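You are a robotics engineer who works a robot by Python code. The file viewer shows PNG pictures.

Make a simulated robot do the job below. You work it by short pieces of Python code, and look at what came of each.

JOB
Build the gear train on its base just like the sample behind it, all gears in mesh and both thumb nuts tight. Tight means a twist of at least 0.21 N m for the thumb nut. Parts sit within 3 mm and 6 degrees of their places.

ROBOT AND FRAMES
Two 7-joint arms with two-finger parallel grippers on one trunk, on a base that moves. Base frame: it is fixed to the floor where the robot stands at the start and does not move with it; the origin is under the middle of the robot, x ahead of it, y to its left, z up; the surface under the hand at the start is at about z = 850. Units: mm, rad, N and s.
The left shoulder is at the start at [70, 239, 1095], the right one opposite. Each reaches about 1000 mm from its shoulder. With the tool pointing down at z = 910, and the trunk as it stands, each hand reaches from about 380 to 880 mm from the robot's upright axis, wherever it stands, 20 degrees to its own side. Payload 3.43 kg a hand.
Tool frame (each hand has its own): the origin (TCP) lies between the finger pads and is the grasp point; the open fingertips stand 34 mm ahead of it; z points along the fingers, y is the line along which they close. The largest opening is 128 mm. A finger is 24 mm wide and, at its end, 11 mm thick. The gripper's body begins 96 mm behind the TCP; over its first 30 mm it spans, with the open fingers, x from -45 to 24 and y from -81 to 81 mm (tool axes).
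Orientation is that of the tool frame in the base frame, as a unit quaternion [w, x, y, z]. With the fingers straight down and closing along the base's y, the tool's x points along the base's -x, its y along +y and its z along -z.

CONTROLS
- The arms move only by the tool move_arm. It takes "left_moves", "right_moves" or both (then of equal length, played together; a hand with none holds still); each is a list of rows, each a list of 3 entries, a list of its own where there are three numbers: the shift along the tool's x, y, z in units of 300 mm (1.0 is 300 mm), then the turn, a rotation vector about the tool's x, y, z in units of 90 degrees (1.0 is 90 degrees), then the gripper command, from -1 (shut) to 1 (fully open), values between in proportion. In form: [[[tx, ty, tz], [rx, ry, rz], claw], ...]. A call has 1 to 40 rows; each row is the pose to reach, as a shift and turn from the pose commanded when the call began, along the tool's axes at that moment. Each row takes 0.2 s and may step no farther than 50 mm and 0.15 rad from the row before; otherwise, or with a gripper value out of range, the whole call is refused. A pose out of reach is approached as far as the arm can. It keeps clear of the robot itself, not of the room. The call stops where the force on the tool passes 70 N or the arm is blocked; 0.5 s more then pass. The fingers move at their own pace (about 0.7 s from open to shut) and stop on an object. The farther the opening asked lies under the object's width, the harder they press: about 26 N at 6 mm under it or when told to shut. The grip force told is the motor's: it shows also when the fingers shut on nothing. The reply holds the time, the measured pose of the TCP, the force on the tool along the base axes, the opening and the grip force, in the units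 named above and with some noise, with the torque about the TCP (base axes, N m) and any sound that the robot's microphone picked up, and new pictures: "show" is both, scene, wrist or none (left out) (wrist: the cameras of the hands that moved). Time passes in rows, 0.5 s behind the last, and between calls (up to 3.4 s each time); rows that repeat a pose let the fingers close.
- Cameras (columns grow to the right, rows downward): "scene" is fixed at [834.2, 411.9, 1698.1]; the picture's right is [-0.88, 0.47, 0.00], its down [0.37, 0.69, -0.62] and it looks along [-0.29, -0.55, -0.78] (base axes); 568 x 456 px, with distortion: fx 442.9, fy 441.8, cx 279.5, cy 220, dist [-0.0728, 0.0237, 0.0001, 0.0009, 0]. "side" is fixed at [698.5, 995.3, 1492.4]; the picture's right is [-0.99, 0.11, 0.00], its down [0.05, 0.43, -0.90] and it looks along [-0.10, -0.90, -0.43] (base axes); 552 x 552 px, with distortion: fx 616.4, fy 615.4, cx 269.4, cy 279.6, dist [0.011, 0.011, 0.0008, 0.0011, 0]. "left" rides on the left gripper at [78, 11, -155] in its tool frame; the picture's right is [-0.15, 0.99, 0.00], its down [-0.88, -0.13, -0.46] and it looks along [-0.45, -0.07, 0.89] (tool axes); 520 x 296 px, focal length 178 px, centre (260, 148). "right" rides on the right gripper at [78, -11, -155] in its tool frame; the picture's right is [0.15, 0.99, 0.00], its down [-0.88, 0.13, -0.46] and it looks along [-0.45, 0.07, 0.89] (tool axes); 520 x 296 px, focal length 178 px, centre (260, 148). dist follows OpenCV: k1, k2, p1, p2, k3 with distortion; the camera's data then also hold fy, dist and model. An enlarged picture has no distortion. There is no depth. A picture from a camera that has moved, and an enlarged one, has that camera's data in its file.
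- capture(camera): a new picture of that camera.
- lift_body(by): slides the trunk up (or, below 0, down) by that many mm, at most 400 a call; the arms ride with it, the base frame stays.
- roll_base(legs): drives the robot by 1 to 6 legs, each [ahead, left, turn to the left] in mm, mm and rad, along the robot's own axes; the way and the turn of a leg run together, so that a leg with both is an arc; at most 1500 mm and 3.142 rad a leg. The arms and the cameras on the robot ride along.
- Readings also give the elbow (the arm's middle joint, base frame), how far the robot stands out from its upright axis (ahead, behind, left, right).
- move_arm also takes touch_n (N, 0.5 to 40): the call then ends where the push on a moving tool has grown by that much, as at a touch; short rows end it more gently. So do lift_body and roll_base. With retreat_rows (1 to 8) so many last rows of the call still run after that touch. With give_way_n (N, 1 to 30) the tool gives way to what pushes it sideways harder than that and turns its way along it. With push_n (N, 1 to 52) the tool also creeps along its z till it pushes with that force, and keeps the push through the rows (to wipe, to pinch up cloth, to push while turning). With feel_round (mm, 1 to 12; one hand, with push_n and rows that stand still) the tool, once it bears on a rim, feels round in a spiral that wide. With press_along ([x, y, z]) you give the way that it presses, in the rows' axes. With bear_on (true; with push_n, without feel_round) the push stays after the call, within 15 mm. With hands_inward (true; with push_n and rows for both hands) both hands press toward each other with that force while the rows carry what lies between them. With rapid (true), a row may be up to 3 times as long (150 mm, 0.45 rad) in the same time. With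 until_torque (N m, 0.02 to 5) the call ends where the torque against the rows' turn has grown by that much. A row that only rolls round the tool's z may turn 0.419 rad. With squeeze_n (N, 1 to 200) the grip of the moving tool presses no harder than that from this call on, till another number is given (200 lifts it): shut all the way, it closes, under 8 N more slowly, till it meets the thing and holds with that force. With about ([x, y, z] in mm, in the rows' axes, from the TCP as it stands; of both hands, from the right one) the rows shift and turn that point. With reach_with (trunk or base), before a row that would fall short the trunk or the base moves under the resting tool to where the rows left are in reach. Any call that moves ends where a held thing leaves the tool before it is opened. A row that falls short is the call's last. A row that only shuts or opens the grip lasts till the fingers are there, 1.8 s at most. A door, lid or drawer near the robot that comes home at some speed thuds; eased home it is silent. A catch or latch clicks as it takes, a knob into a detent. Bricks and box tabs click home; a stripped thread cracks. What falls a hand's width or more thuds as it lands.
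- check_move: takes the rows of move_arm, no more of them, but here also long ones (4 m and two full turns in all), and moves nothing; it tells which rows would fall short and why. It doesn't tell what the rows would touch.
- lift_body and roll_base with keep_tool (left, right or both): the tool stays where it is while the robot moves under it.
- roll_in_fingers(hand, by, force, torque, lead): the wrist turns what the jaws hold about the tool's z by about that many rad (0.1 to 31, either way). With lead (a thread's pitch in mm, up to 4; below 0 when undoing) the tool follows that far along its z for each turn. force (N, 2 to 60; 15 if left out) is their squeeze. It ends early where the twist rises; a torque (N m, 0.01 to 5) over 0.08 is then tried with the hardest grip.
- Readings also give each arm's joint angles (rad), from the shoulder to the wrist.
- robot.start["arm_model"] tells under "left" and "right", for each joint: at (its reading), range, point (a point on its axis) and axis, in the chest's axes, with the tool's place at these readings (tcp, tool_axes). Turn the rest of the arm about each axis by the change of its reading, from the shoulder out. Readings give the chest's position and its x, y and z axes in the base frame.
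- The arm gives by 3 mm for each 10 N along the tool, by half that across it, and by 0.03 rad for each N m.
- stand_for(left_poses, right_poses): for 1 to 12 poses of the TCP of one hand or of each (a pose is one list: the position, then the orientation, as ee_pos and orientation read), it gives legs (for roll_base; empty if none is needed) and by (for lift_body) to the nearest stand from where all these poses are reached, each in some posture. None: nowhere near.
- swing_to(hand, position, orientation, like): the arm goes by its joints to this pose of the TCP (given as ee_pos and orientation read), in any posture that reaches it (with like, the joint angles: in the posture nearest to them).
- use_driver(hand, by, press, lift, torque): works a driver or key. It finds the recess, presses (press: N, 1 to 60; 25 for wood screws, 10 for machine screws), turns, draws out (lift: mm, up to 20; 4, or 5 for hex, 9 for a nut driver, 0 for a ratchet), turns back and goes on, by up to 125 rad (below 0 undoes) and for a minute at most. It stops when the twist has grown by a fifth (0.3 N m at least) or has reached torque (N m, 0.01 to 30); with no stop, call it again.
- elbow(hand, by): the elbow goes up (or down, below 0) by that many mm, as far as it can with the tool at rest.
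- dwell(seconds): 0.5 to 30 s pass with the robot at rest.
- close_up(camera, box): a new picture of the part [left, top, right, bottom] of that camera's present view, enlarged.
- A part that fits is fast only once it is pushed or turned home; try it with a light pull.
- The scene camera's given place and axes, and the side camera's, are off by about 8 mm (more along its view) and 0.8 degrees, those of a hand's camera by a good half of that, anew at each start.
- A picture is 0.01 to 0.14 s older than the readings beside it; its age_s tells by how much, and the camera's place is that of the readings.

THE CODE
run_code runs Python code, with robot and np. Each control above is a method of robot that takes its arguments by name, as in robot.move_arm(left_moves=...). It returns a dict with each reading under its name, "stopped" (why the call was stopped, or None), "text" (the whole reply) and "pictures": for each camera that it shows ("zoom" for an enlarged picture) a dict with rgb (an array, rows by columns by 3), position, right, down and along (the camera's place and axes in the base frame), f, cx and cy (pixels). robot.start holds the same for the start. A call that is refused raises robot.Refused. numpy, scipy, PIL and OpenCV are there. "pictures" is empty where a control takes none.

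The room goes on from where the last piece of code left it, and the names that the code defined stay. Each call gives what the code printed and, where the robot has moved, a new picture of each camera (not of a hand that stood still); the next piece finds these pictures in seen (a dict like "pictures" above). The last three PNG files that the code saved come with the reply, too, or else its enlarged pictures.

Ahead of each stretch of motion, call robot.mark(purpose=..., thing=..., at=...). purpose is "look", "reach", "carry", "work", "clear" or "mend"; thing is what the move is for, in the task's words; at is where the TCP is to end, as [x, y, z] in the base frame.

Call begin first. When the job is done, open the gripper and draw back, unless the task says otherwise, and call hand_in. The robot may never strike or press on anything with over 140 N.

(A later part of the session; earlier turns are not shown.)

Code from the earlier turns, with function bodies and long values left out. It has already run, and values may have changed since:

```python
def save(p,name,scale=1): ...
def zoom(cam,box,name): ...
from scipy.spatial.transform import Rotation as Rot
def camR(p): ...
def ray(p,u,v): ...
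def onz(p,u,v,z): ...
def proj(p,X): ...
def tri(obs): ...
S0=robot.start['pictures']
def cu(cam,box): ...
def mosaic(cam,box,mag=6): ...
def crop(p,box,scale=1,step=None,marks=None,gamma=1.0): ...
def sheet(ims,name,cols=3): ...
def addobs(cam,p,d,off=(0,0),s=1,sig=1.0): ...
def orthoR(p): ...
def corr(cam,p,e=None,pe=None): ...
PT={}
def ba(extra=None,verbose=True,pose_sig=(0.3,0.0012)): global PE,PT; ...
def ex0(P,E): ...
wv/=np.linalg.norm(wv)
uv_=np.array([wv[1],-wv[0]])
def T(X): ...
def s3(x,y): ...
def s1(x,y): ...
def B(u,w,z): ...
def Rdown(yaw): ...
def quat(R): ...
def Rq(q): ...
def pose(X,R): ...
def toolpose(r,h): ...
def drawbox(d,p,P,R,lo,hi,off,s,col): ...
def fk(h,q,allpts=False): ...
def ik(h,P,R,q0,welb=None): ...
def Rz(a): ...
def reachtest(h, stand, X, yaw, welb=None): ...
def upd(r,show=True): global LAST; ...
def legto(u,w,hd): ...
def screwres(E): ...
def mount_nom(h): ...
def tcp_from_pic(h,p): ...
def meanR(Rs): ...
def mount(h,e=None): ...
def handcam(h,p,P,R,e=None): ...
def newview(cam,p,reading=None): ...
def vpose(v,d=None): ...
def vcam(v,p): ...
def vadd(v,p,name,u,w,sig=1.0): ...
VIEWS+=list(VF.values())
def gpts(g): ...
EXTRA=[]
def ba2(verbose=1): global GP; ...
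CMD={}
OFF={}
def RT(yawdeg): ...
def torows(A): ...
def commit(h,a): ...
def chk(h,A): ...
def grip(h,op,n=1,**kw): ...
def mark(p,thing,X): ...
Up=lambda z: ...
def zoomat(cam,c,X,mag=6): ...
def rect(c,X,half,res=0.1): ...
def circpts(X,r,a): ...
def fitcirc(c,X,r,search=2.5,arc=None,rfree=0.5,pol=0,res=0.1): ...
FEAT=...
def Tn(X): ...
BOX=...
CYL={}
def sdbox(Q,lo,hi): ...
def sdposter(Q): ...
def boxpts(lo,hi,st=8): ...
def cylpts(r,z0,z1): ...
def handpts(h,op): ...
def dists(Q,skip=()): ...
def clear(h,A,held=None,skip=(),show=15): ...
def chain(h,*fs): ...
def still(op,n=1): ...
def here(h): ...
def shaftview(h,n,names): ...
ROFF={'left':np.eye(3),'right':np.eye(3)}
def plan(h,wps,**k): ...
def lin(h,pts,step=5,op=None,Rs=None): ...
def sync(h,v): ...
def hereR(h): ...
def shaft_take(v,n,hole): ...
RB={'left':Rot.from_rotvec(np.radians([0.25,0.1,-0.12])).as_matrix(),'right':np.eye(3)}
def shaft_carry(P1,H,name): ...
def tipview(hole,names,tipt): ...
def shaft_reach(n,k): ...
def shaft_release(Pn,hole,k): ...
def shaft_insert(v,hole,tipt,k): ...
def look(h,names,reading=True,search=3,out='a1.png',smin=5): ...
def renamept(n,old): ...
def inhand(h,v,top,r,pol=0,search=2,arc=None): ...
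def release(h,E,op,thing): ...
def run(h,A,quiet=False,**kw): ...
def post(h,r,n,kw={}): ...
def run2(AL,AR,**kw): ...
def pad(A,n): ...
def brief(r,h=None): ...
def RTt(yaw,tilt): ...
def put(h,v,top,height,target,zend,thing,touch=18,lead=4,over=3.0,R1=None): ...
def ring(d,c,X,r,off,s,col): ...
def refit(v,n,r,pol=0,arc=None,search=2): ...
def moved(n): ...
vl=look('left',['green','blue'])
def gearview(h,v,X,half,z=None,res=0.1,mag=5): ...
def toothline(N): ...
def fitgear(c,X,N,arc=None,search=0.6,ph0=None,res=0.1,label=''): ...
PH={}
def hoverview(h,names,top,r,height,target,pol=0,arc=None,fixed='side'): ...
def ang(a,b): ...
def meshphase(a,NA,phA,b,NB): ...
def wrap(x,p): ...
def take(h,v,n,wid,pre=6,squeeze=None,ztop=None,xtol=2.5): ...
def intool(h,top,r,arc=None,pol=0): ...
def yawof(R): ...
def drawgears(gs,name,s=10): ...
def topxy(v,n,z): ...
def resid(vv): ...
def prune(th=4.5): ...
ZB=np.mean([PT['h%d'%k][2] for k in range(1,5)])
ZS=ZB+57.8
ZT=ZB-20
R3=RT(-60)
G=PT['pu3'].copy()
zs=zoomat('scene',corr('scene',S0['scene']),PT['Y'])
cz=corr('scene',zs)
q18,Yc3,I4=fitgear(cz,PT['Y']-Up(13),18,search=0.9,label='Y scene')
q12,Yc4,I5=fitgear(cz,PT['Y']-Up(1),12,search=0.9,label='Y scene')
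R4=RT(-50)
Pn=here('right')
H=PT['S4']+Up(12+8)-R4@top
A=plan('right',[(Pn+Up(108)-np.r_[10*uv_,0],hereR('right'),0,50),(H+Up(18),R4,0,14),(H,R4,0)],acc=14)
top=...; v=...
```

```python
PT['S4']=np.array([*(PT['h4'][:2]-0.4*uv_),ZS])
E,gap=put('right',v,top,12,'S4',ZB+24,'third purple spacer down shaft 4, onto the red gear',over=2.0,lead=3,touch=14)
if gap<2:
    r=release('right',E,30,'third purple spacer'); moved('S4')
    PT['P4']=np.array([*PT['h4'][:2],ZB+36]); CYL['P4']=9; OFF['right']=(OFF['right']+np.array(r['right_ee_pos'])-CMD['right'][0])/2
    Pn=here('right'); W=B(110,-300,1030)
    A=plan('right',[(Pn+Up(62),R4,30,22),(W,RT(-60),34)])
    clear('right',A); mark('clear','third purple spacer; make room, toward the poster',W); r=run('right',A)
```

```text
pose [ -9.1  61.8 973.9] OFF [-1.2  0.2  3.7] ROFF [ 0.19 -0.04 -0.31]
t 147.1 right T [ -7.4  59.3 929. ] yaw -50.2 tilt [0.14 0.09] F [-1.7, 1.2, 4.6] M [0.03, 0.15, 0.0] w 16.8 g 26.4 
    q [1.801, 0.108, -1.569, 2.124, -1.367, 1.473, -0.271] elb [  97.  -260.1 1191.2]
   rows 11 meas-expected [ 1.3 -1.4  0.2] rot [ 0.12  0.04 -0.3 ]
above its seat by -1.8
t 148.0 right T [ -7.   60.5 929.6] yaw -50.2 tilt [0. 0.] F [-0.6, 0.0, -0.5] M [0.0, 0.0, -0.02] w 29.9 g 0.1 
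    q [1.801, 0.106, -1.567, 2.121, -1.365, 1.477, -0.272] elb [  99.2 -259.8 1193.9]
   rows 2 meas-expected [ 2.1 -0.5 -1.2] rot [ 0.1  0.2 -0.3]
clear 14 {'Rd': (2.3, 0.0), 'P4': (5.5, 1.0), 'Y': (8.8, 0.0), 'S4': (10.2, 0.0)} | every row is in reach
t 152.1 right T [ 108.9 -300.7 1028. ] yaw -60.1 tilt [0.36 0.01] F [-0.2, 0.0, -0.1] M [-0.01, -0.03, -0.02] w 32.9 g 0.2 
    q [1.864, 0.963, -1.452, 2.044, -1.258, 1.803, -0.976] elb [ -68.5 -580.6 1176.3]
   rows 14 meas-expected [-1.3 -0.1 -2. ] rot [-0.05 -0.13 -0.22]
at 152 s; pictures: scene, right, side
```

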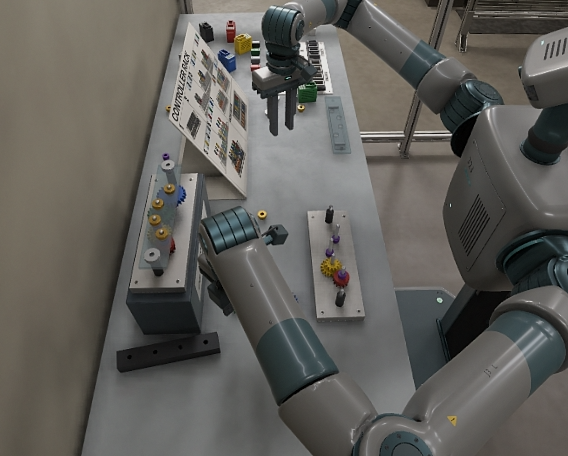

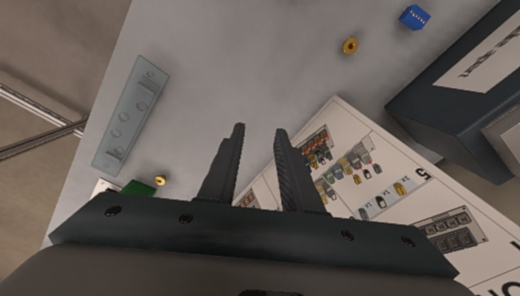

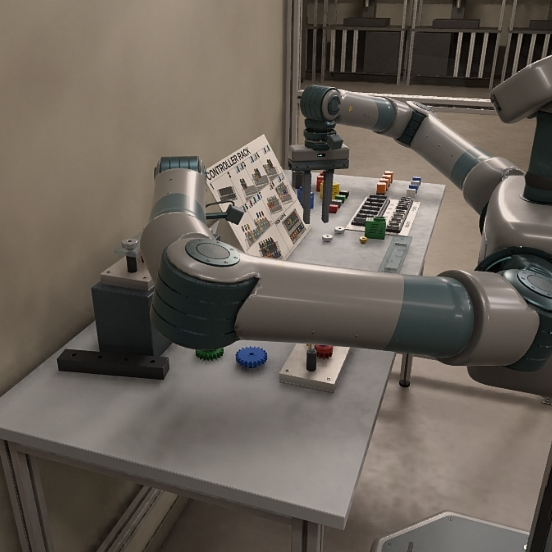

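```python
def scenetops(names,cam='scene'):
    ims=[]
    for n in names:
        X=np.array([*PT['h'+n[1]][:2],ZS]); zs=zoomat(cam,corr(cam,S0[cam]),X); cz=corr(cam,zs)
        Y,rr,s,im=fitcirc(cz,X,2.6,2.0,rfree=0.3); print(n,(T(Y)-T(X))[:2].round(1),round(rr,2),round(s,1)); ims.append(im); PT[n+'sc']=Y
    return ims
ims=scenetops(['S1','S2','S3','S4'])
zs=zoomat('scene',corr('scene',S0['scene']),PT['Y']); cz=corr('scene',zs)
PH['Y',12],Yc,I5=fitgear(cz,PT['Y']-Up(1),12,search=0.9,label='Y scene')
sheet(ims+[I5],'a2.png',5)
want=meshphase(Yc,12,PH['Y',12],PT['h2'],20); print('want',want,'turn',wrap(want-PH['green',20],18))
Rg=RT(29); G=PT['green']+Up(34-9.5); Pn=here('left')
OFF['left']=vpose(vl)[0]-CMD['left'][0]
A=plan('left',[(G+Up(65),Rg,48,40),(G,Rg,48)],vend=7); CYL['green']=17.3; CYL['blue']=29.8
clear('left',A); mark('reach','green gear',G); r=run('left',A)
v=look('left',['green','blue','bu1'])
```

```text
S1 [-0.5  0.3] 2.54 8.6
S2 [ 0.  -0.2] 2.82 9.4
S3 [-0.4 -0.1] 2.58 9.0
S4 [-0.2  0.2] 2.58 9.3
Y scene N 12 phase 4.5 off -0.6 -0.3 s 7.6
want 6.570900191101515 turn 6.420900191101515
clear 8 {'green': (6.7, 8), 'table': (14.1, 8)} | every row is in reach
t 154.1 left T [207.   97.2 898.3] yaw 28.7 tilt [ 0.51 -0.25] F [-0.3, 0.1, 1.2] M [0.0, -0.03, -0.01] w 48.6 g 0.0 
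    q [1.721, 0.506, -1.67, 1.784, -1.459, 1.51, -1.363] elb [  71.4  412.  1151.6]
   rows 8 meas-expected [-0.  -1.   0.3] rot [-0.45 -0.36 -0.32]
green [0.  0.5] r4.31 s7.1; blue [0.1 0.6] r4.47 s8.0; bu1 outside
at 154 s; pictures: scene, left, side, a1.png
```

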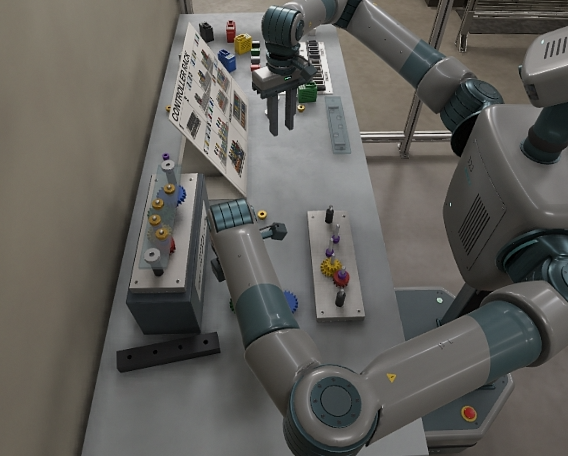

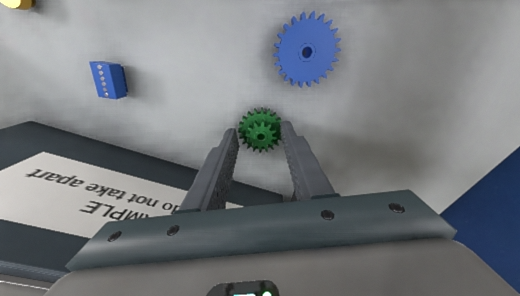

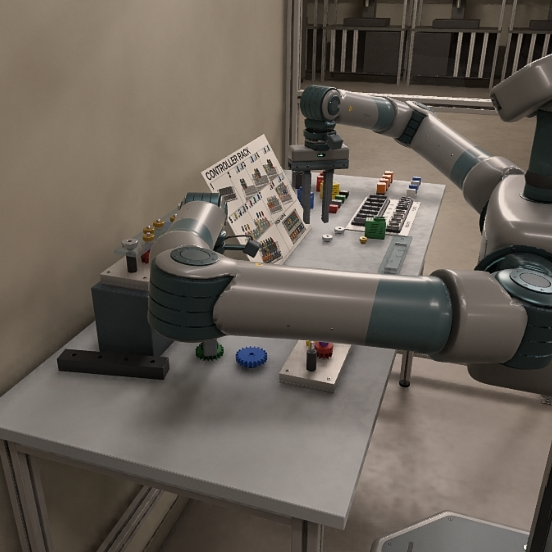

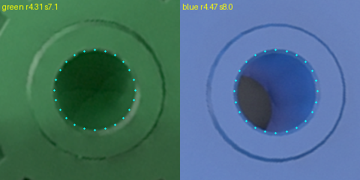

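```python
top=take('left',v,'green',34,ztop=24.5)
P,R=vpose(v); RB['left']=ROFF['left']=Rot.from_rotvec(np.radians([-0.25,-0.15,-0.2])).as_matrix()
dl=wrap(want-PH['green',20],18)+18; Rp=Rz(np.radians(dl))@R
PT['S2']=PT['S2sc'].copy(); moved('S2'); Pn=here('left'); H=PT['S2']+Up(24+8)-Rp@top
A=plan('left',[(Pn+Up(108),hereR('left'),0,50),(H+Up(18),Rp,0,14),(H,Rp,0)],acc=14)
clear('left',A,held=(34,np.vstack([cylpts(27.5,36,49),cylpts(17,24,36)])),skip=('table',))
mark('carry','green gear to shaft 2',H); r=run('left',A)
v,top=hoverview('left',['scrA','scrB','scrC','scrD','post1','post2','S1','bu1','blue'],top,4.4,24,'S2',pol=1)
P,R=vpose(v); _,c=gearview('left',v,P+R@top-Up(8),34)
pg,Gc,I1=fitgear(c,P+R@top-Up(13),20,arc=[(170,300)],search=0.3,label='green'); pg12,_,I2=fitgear(c,P+R@top-Up(1),12,search=0.3,label='green'); sheet([I1,I2],'a3.png',2); print('want',want)
```

```text
pose [207.7  96.8 899. ] OFF [ 0.9 -1.3  2.2] ROFF [-0.46 -0.33 -0.28]
top in tool [ 0.628  1.94  25.505]
t 155.2 left T [207.1  97.8 898.8] yaw 28.7 tilt [ 0.51 -0.25] F [0.3, -0.5, 1.8] M [0.01, 0.03, -0.01] w 32.4 g 26.3 
    q [1.719, 0.511, -1.67, 1.787, -1.459, 1.511, -1.363] elb [  73.8  410.  1151.6]
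   rows 2 meas-expected [-0.  -0.8  0.8] rot [-0.45 -0.36 -0.32]
clear 12 {'S3': (12.0, 12)} | every row is in reach
t 158.4 left T [  6.7 -11.5 981.5] yaw 53.1 tilt [ 0.4  -0.12] F [-0.3, -0.1, -0.2] M [0.0, -0.03, 0.04] w 32.4 g 26.1 
    q [1.96, 0.279, -1.595, 2.182, -1.227, 1.426, -0.328] elb [  75.9  315.3 1256.6]
   rows 12 meas-expected [-1.8  2.2 -2.6] rot [-0.25  0.04 -0.21]
scrA [-0.3  0.4] r2.10 s14.2; scrB [-0.5  0.4] r2.06 s16.2; scrC [0.3 1.4] r1.82 s1.4; scrD [-0.6  1.4] r2.10 s7.9; post1 [-0.4  0.3] r3.00 s14.0; post2 [-0.4  1.3] r2.96 s7.9; S1 [-0.5  0.7] r2.61 s9.5; bu1 [-0.2  0.4] r4.35 s9.1; blue [0.1 1.3] r4.27 s7.8
in hand [ 1.16 -0.1  24.5 ] r 4.3 s 6.1
bottom-target [-2.8  0.5  5. ]
green N 20 phase 6.5 off 0.2 0.2 s 7.3
green N 12 phase 8.5 off 0.1 0.2 s 5.3
want 6.570900191101515
at 158 s; pictures: scene, left, side, a1.png, a2.png, a3.png
```

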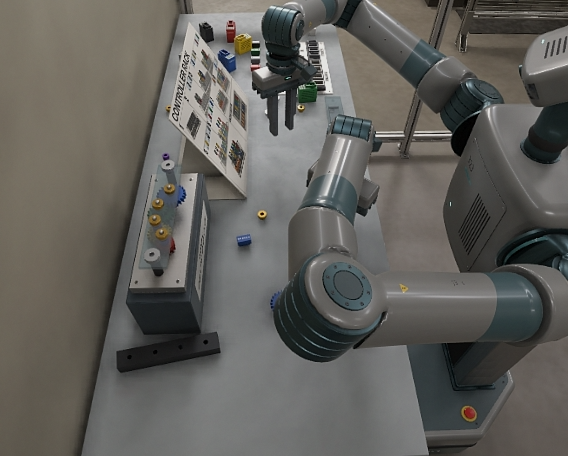

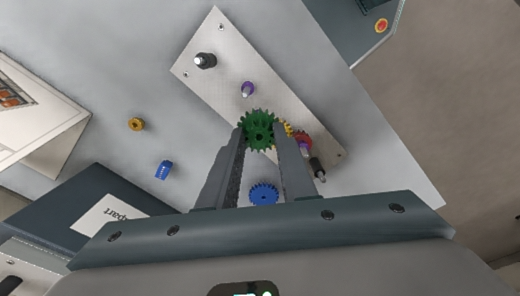

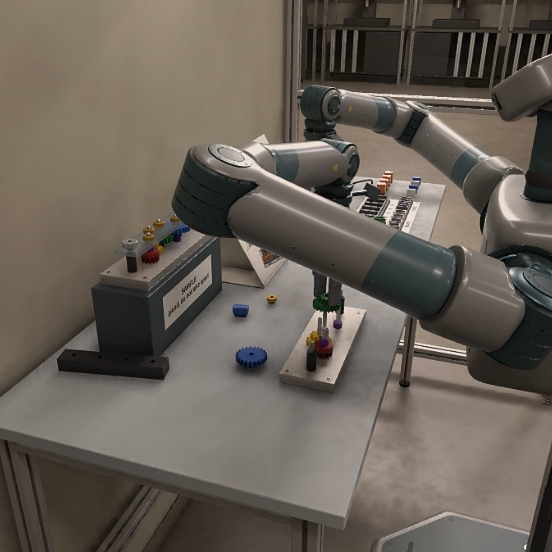

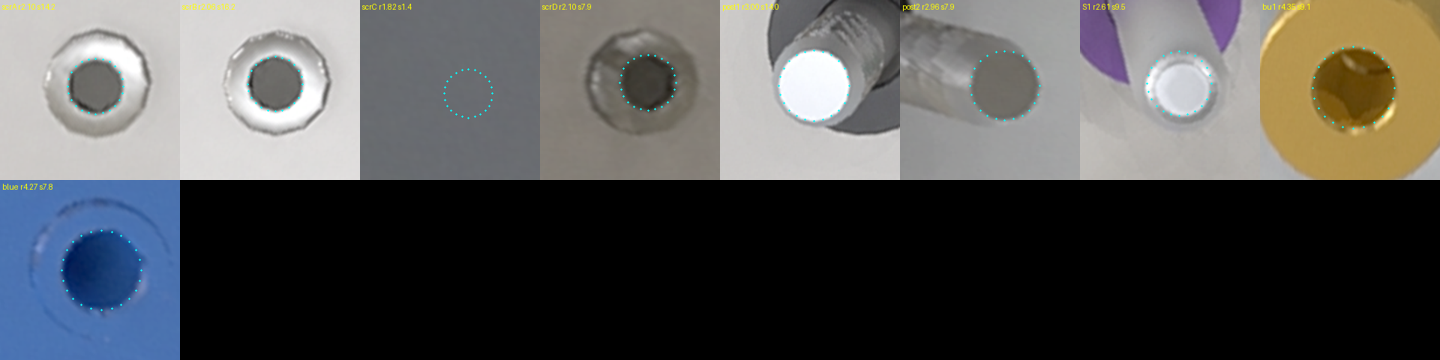

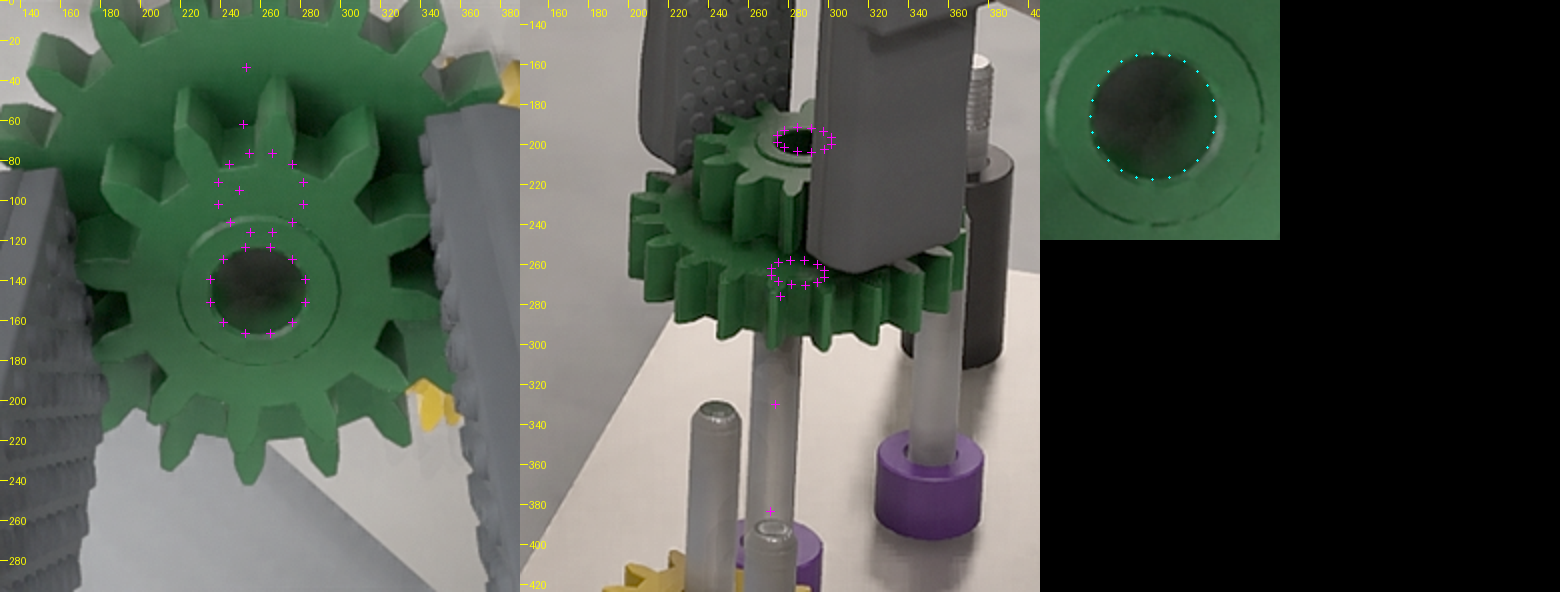

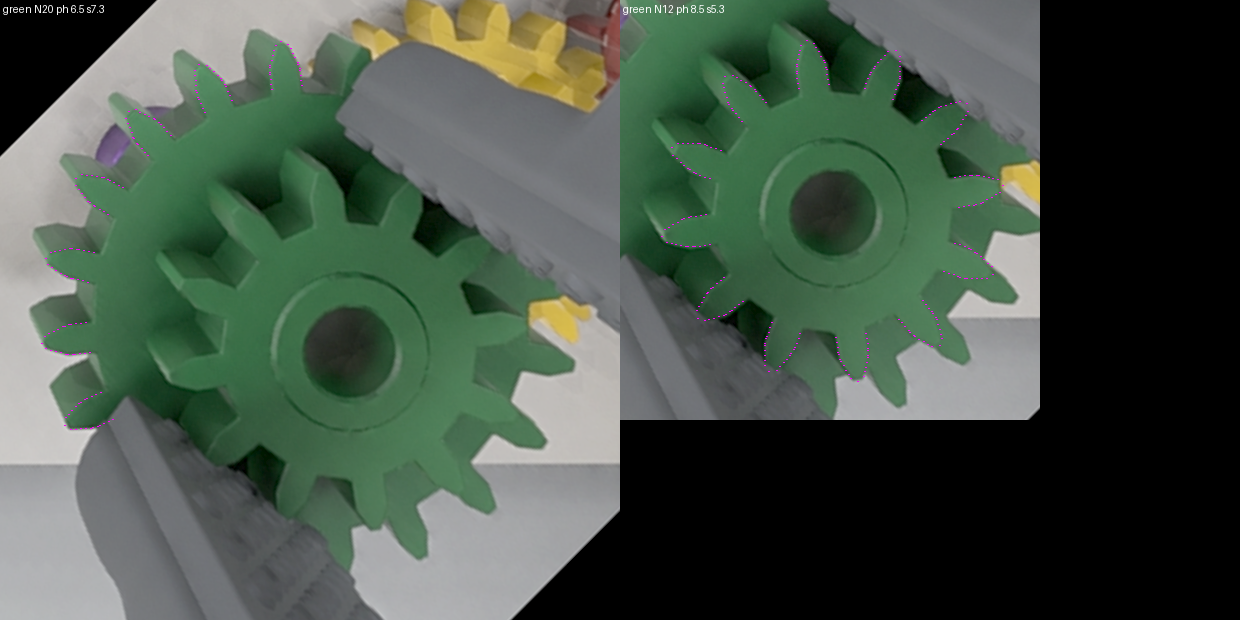

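```python
top=np.array([0.75,-0.1,25.3])
def putgear(h,v,top,target,zend,thing,away,touch=10,lead=2.5,R1=None):
    P,R=sync(h,v); R=R if R1 is None else R1; X=PT[target]-R@top+Up(24); E=X.copy(); E[2]+=zend-PT[target][2]; E[:2]+=away[0]*uv_+away[1]*wv
    mark('carry',thing,E)
    r=run(h,lin(h,[X+Up(lead),X-Up(3),E+Up(15),E-Up(2)],step=[3,3,5,3.5],Rs=[R]*4),touch_n=touch)
    gap=r[h+'_ee_pos'][2]-E[2]; print('above its seat by',round(gap,1)); return E,gap
E,gap=putgear('left',v,top,'S2',ZB+12,'green gear down shaft 2, into mesh',(0,-0.9))
```

```text
pose [  6.9 -11.7 981.1] OFF [-0.8  0.7 -0.7] ROFF [-0.32  0.09 -0.14]
t 161.8 left T [ 10.6 -13.4 931.9] yaw 53.1 tilt [ 0.65 -0.06] F [-0.7, 0.8, 0.3] M [0.03, 0.01, -0.01] w 32.4 g 26.3 
    q [1.894, 0.262, -1.672, 2.213, -1.344, 1.377, -0.288] elb [  86.1  310.2 1225.7]
   rows 15 meas-expected [ 1.1 -0.4  2.8] rot [-0.3  -0.21 -0.21]
above its seat by 0.8
at 162 s; pictures: scene, left, side
```

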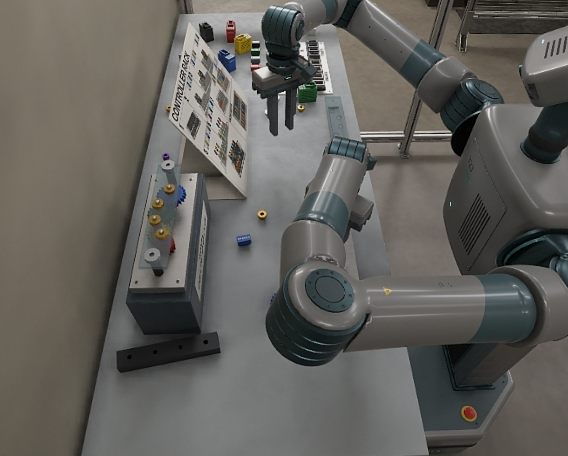

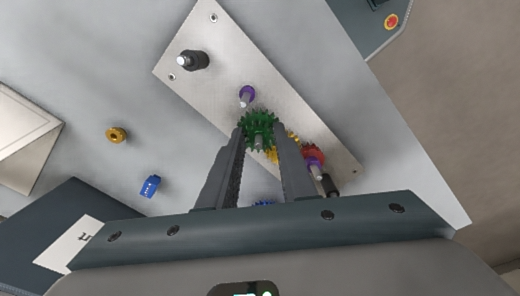

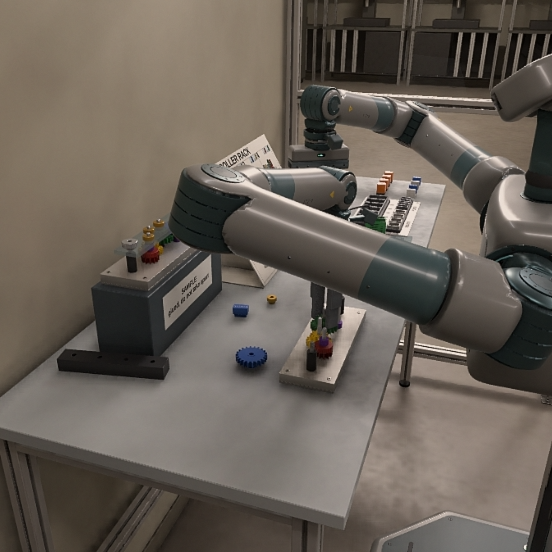

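```python
r=release('left',here('left'),44,'green gear'); moved('S2'); moved('S3'); moved('S1')
v=look('left',['scrA','scrB','scrD','post1','post2','S1','S2','bu1']); VIEWS.append(v); ba2(0); prune(); P,R=sync('left',v); ROFF['left']=RB['left']
for n in('S1','S2'):
    if n in v['obs']: PT[n]=topxy(v,n,ZS); print(n,T(PT[n])-T(PT['h'+n[1]]))
PT['G']=np.array([*PT['h2'][:2],ZB+36]); CYL['G']=17.3; PT['Gb']=PT['G']-Up(13); CYL['Gb']=27.3
_,c=gearview('left',v,PT['G']-Up(8),34)
PH['G',12],Gc,I1=fitgear(c,PT['G']-Up(1),12,search=0.9,label='G'); _,_,I2=fitgear(c,PT['G']-Up(13),20,arc=[(170,300)],search=0.9,label='G')
zd=zoomat('side',corr('side',S0['side']),PT['G']); sheet([I1,I2,crop(zd,[156,156,396,396],2.6,gamma=0.6)],'a2.png',3)
want=meshphase(Gc,12,PH['G',12],PT['h1'],22); print('want',want,wrap(want-PH['blue',22],360/22))
Rb=RT(48.8); G=PT['blue']+Up(34-9); Pn=here('left')
A=plan('left',[(Pn+Up(58),hereR('left'),44,20),(G+Up(85),Rb,74,45),(G,Rb,74)],vend=7)
clear('left',A); mark('reach','blue gear',G); r=run('left',A)
v=look('left',['blue','bu1','scrA','scrC','post1'],out='a3.png')
```

```text
t 162.6 left T [ 10.5 -13.3 932. ] yaw 53.1 tilt [ 0.65 -0.06] F [-0.3, -0.1, 0.6] M [-0.01, 0.04, 0.01] w 44.5 g 0.1 
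    q [1.894, 0.262, -1.672, 2.211, -1.342, 1.379, -0.29] elb [  86.1  310.2 1225.7]
   rows 1 meas-expected [ 1.1 -0.3  2.9] rot [-0.3  -0.21 -0.21]
scrA [0.7 0.1] r2.10 s13.4; scrB [0.7 0.1] r2.10 s16.4; scrD [0.9 0.2] r2.06 s8.4; post1 [0.6 0.1] r2.96 s12.7; post2 [ 0.6 -0.8] r3.20 s1.5; S1 [0.6 0.1] r2.57 s8.5; S2 [1.6 0.1] r2.93 s7.0; bu1 [0.5 0.1] r4.27 s9.1
pose [  9.7 -12.7 932. ] OFF [-0.2  1.2  2.1] ROFF [-0.36 -0.23 -0.14]
S1 [-0.8 -0.1 57.8]
S2 [ 1.  -0.2 57.8]
G N 12 phase 8.3 off 0.8 -0.4 s 4.5
G N 20 phase 6.5 off 0.7 -0.5 s 6.1
want 4.242605440327026 4.45624180396339
clear 11 {'G': (4.3, 0.7), 'Y': (4.9, 0.0), 'Gb': (5.0, 0.0), 'blue': (7.0, 9.5), 'S3': (14.2, 2.4), 'table': (14.3, 11)} | every row is in reach
t 165.2 left T [117.8 104.6 897.9] yaw 49.1 tilt [0. 0.] F [0.4, -0.6, -0.8] M [0.03, 0.03, 0.02] w 73.4 g 0.0 
    q [1.785, 0.574, -1.723, 2.082, -1.433, 1.454, -0.787] elb [  56.6  438.3 1171.7]
   rows 11 meas-expected [-0.2 -3.  -0.5] rot [-0.25 -0.15  0.13]
blue [0.2 0.3] r4.35 s6.3; bu1 outside; scrA outside; scrC [0.1 0.4] r2.06 s16.9; post1 outside
at 165 s; pictures: scene, left, side, a1.png, a2.png, a3.png
```

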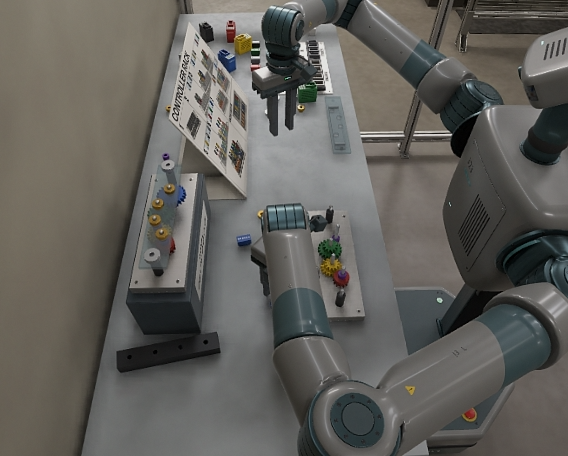

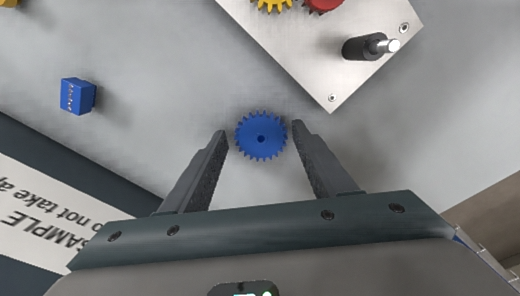

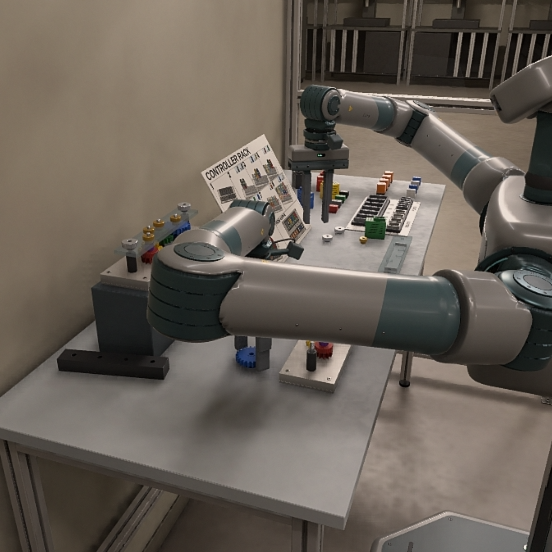

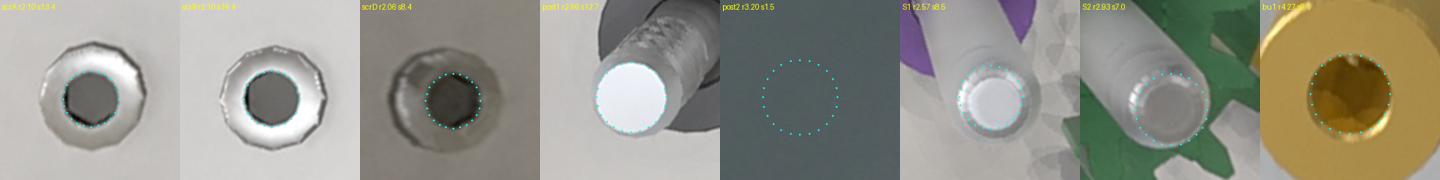

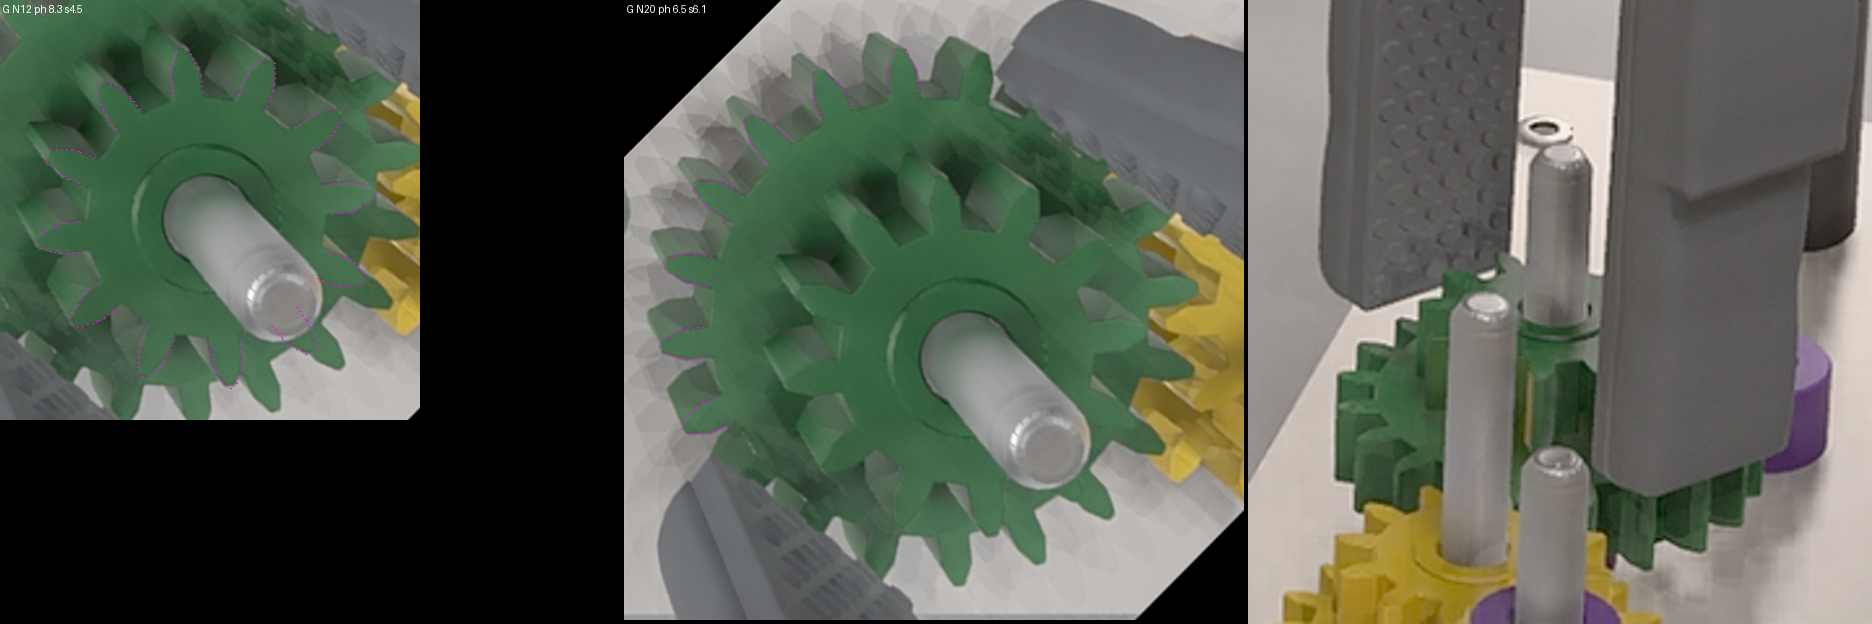

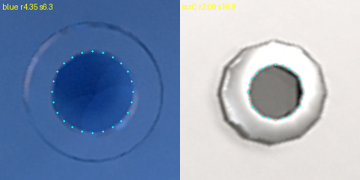

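```python
ims=scenetops(['S1','S2'])
zs=zoomat('scene',corr('scene',S0['scene']),PT['G']); cz=corr('scene',zs)
PH['G',12],Gc,I5=fitgear(cz,PT['G']-Up(1),12,search=0.9,label='G scene')
want=meshphase(Gc,12,PH['G',12],PT['h1'],22); print('want',want)
top=take('left',v,'blue',59.5,ztop=24.5,xtol=1.5)
P,R=vpose(v); dl=wrap(want-PH['blue',22],360/22); Rp=Rz(np.radians(dl))@R
Pn=here('left'); H=PT['S1']+Up(24+9)-Rp@top
A=plan('left',[(Pn+Up(112),hereR('left'),0,50),(H+Up(18),Rp,0,14),(H,Rp,0)],acc=14)
clear('left',A,held=(59,np.vstack([cylpts(30,24,36),cylpts(11,36,49)])),skip=('table',))
mark('carry','blue gear to shaft 1',H); r=run('left',A)
v,top=hoverview('left',['scrA','scrB','scrD','post1','post2','S3','S4','bu1'],top,4.4,24,'S1',pol=1)
P,R=vpose(v); _,c=gearview('left',v,P+R@top,34)
pg,Bc,I1=fitgear(c,P+R@top-Up(1),22,search=0.3,label='blue'); sheet([I1,I5],'a3.png',2); print('want',want)
```

```text
S1 [-0.5  0.4] 2.54 8.6
S2 [ 0.6 -0.6] 2.78 9.1
G scene N 12 phase 8.3 off 0.7 -0.8 s 7.2
want 4.089215461795689
pose [117.3 105.6 897.5] OFF [-0.5 -0.8  1.3] ROFF [-0.26 -0.12  0.1 ]
top in tool [-0.985  1.641 24.173]
t 166.3 left T [115.7 106.4 896.5] yaw 49.0 tilt [-0.23  0.11] F [-0.6, 0.3, -0.4] M [0.02, -0.03, 0.02] w 57.6 g 25.9 
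    q [1.785, 0.579, -1.723, 2.087, -1.431, 1.456, -0.787] elb [  55.9  438.3 1169.4]
   rows 2 meas-expected [-0.5 -0.1 -1. ] rot [-0.05  0.01  0.01]
clear 11 {'S1': (10.9, 11)} | every row is in reach
t 169.0 left T [ -8.6 -49.8 983.7] yaw 53.5 tilt [-0.02 -0.16] F [0.6, 0.3, -0.6] M [-0.03, 0.02, -0.01] w 57.6 g 26.6 
    q [1.981, 0.176, -1.59, 2.133, -1.201, 1.401, -0.276] elb [  77.1  278.6 1266.9]
   rows 11 meas-expected [ 2.6  1.8 -1.1] rot [-0.38 -0.1  -0.11]
scrA [-0.2  1.1] r2.06 s14.0; scrB [0.  1.2] r2.02 s16.3; scrD [0.3 0.6] r2.06 s9.0; post1 [-0.1  1.2] r2.96 s10.8; post2 [-3.3 -0.6] r2.52 s2.5; S3 [0.1 0.8] r2.41 s6.7; S4 [0.4 1.5] r2.01 s2.3; bu1 [-0.6  0.9] r4.27 s9.6
in hand [-1.51 -0.11 24.17] r 4.3 s 7.6
bottom-target [2.4 2.4 9.3]
blue N 22 phase 4.3 off 0.2 0.2 s 8.1
want 4.089215461795689
at 169 s; pictures: scene, left, side, a1.png, a2.png, a3.png
```

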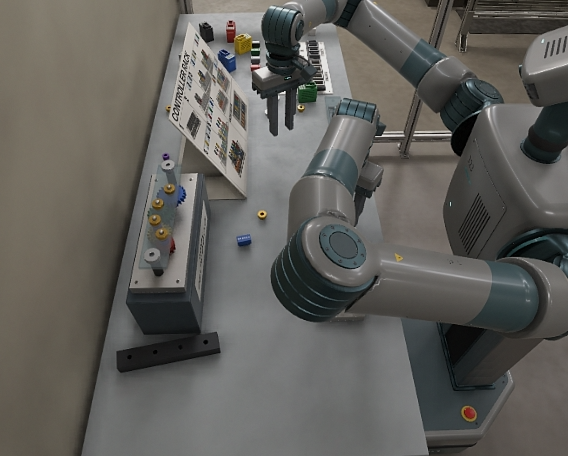

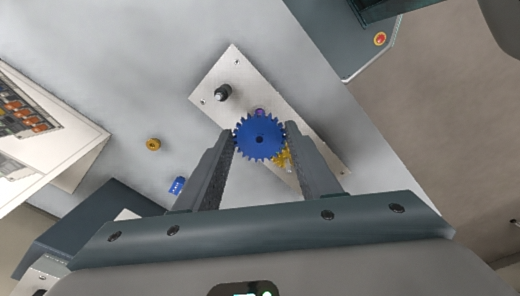

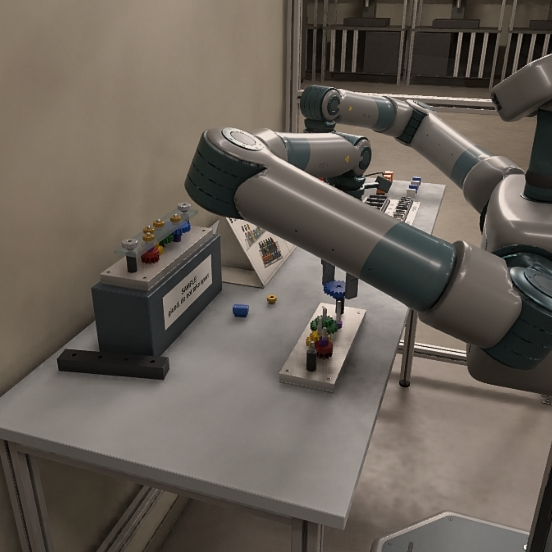

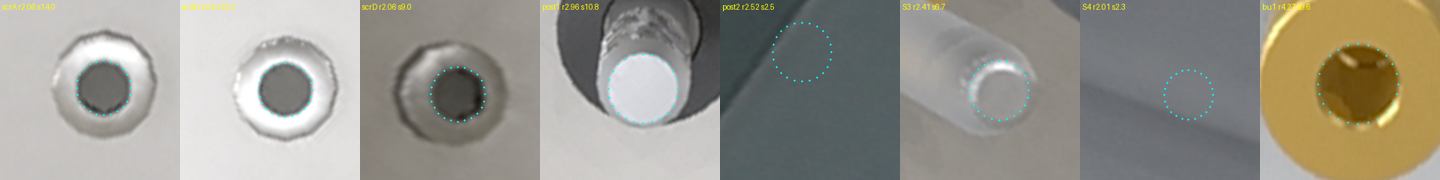

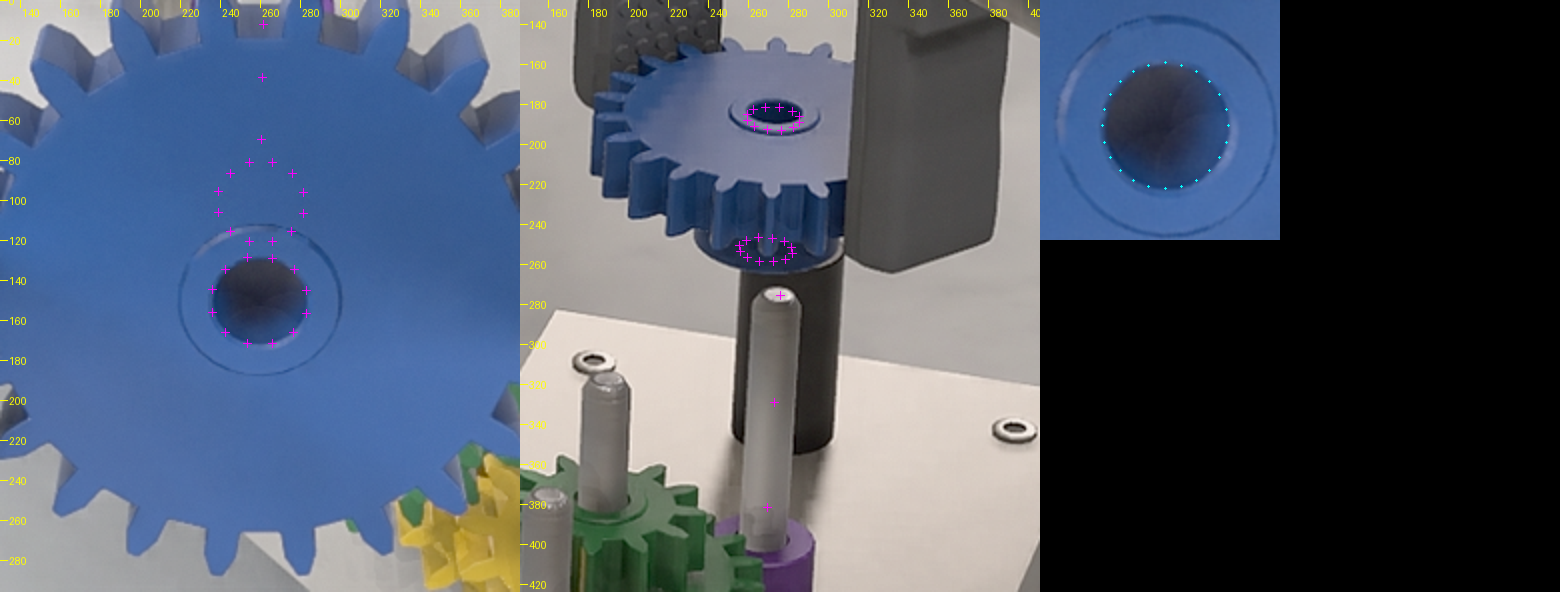

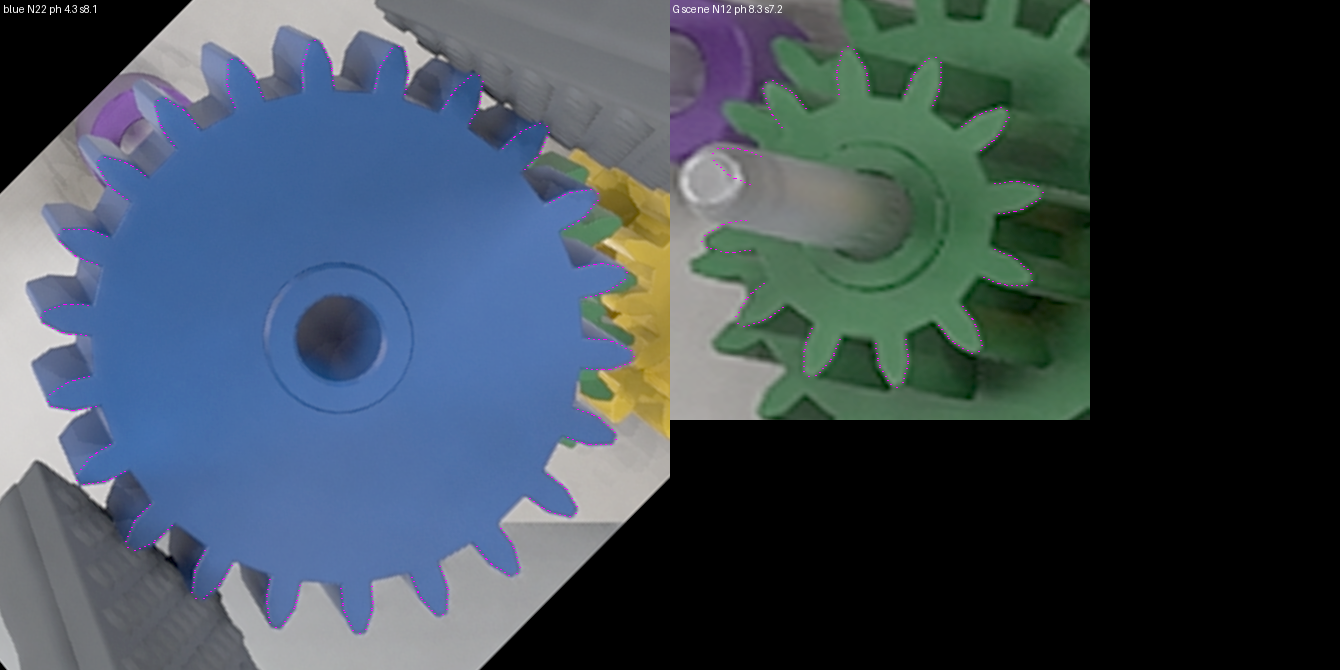

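```python
top=np.array([-1.1,-0.05,23.2]); moved('S1'); PT['S1']=np.array([*(PT['h1'][:2]-0.4*uv_+0.2*wv),ZS])
E,gap=putgear('left',v,top,'S1',ZB+12,'blue gear down shaft 1, into mesh',(-0.1,-1.0),lead=3.5)
```

```text
pose [ -8.2 -50.5 985. ] OFF [2.2 0.3 1.6] ROFF [-0.39 -0.02 -0.08]
t 172.9 left T [-12.  -53.5 929.3] yaw 53.4 tilt [ 0.16 -0.02] F [4.0, 1.0, 7.6] M [0.15, -0.23, 0.0] w 57.6 g 25.5 
    q [1.915, 0.145, -1.679, 2.173, -1.323, 1.335, -0.216] elb [  91.   261.1 1237.3]
   rows 17 meas-expected [-1.9  0.5  2.3] rot [-0.32 -0.32 -0.25]
above its seat by 0.3
at 173 s; pictures: scene, left, side
```

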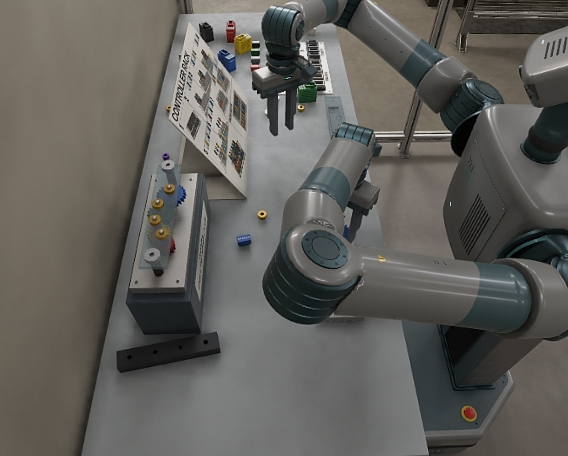

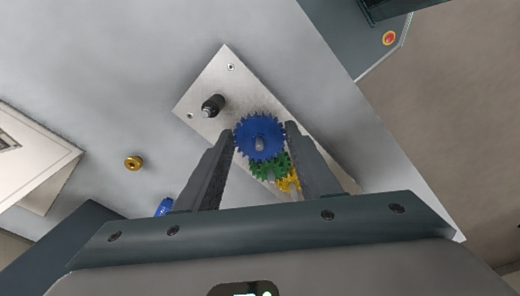

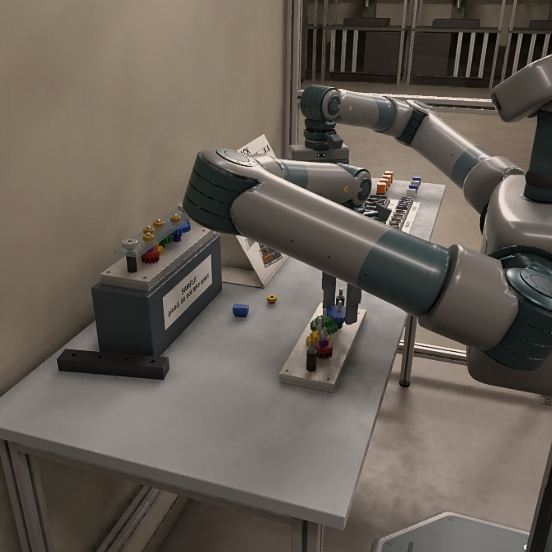

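```python
r=release('left',E,72,'blue gear'); moved('S1'); moved('S2')
PT['Bl']=np.array([*PT['h1'][:2],ZB+36]); CYL['Bl']=29.8
OFF['left']=(OFF['left']+np.array(r['left_ee_pos'])-CMD['left'][0])/2
Pn=here('left'); W=B(110,290,1040)
A=plan('left',[(Pn+Up(65),hereR('left'),72,22),(W,RT(20),72)])
clear('left',A); mark('clear','blue gear',W); r=run('left',A)
ms=mosaic('scene',[300,205,375,320]); crop(ms,[0,0,ms['rgb'].shape[1],ms['rgb'].shape[0]],1.6,gamma=0.7).save('a1.png')
```

```text
t 173.7 left T [-11.9 -53.9 928.1] yaw 53.4 tilt [0.25 0.06] F [-0.4, 0.3, 0.1] M [-0.01, -0.01, 0.02] w 71.8 g 0.1 
    q [1.915, 0.143, -1.681, 2.176, -1.325, 1.335, -0.211] elb [  90.7  261.5 1236.4]
   rows 2 meas-expected [-2.   0.1 -0.9] rot [-0.29 -0.43 -0.25]
clear 14 {'Bl': (5.5, 0.0)} | every row is in reach
t 176.8 left T [ 109.2  291.2 1038.3] yaw 20.1 tilt [ 0.18 -0.42] F [0.1, -0.6, 0.6] M [-0.01, -0.02, 0.04] w 71.8 g 0.0 
    q [1.936, 0.986, -1.511, 2.047, -1.222, 1.785, -1.672] elb [ -67.6  572.3 1191.3]
   rows 14 meas-expected [-0.2  1.4 -1.7] rot [-0.71 -0.13 -0.12]
at 177 s; pictures: scene, left, side, a1.png
```

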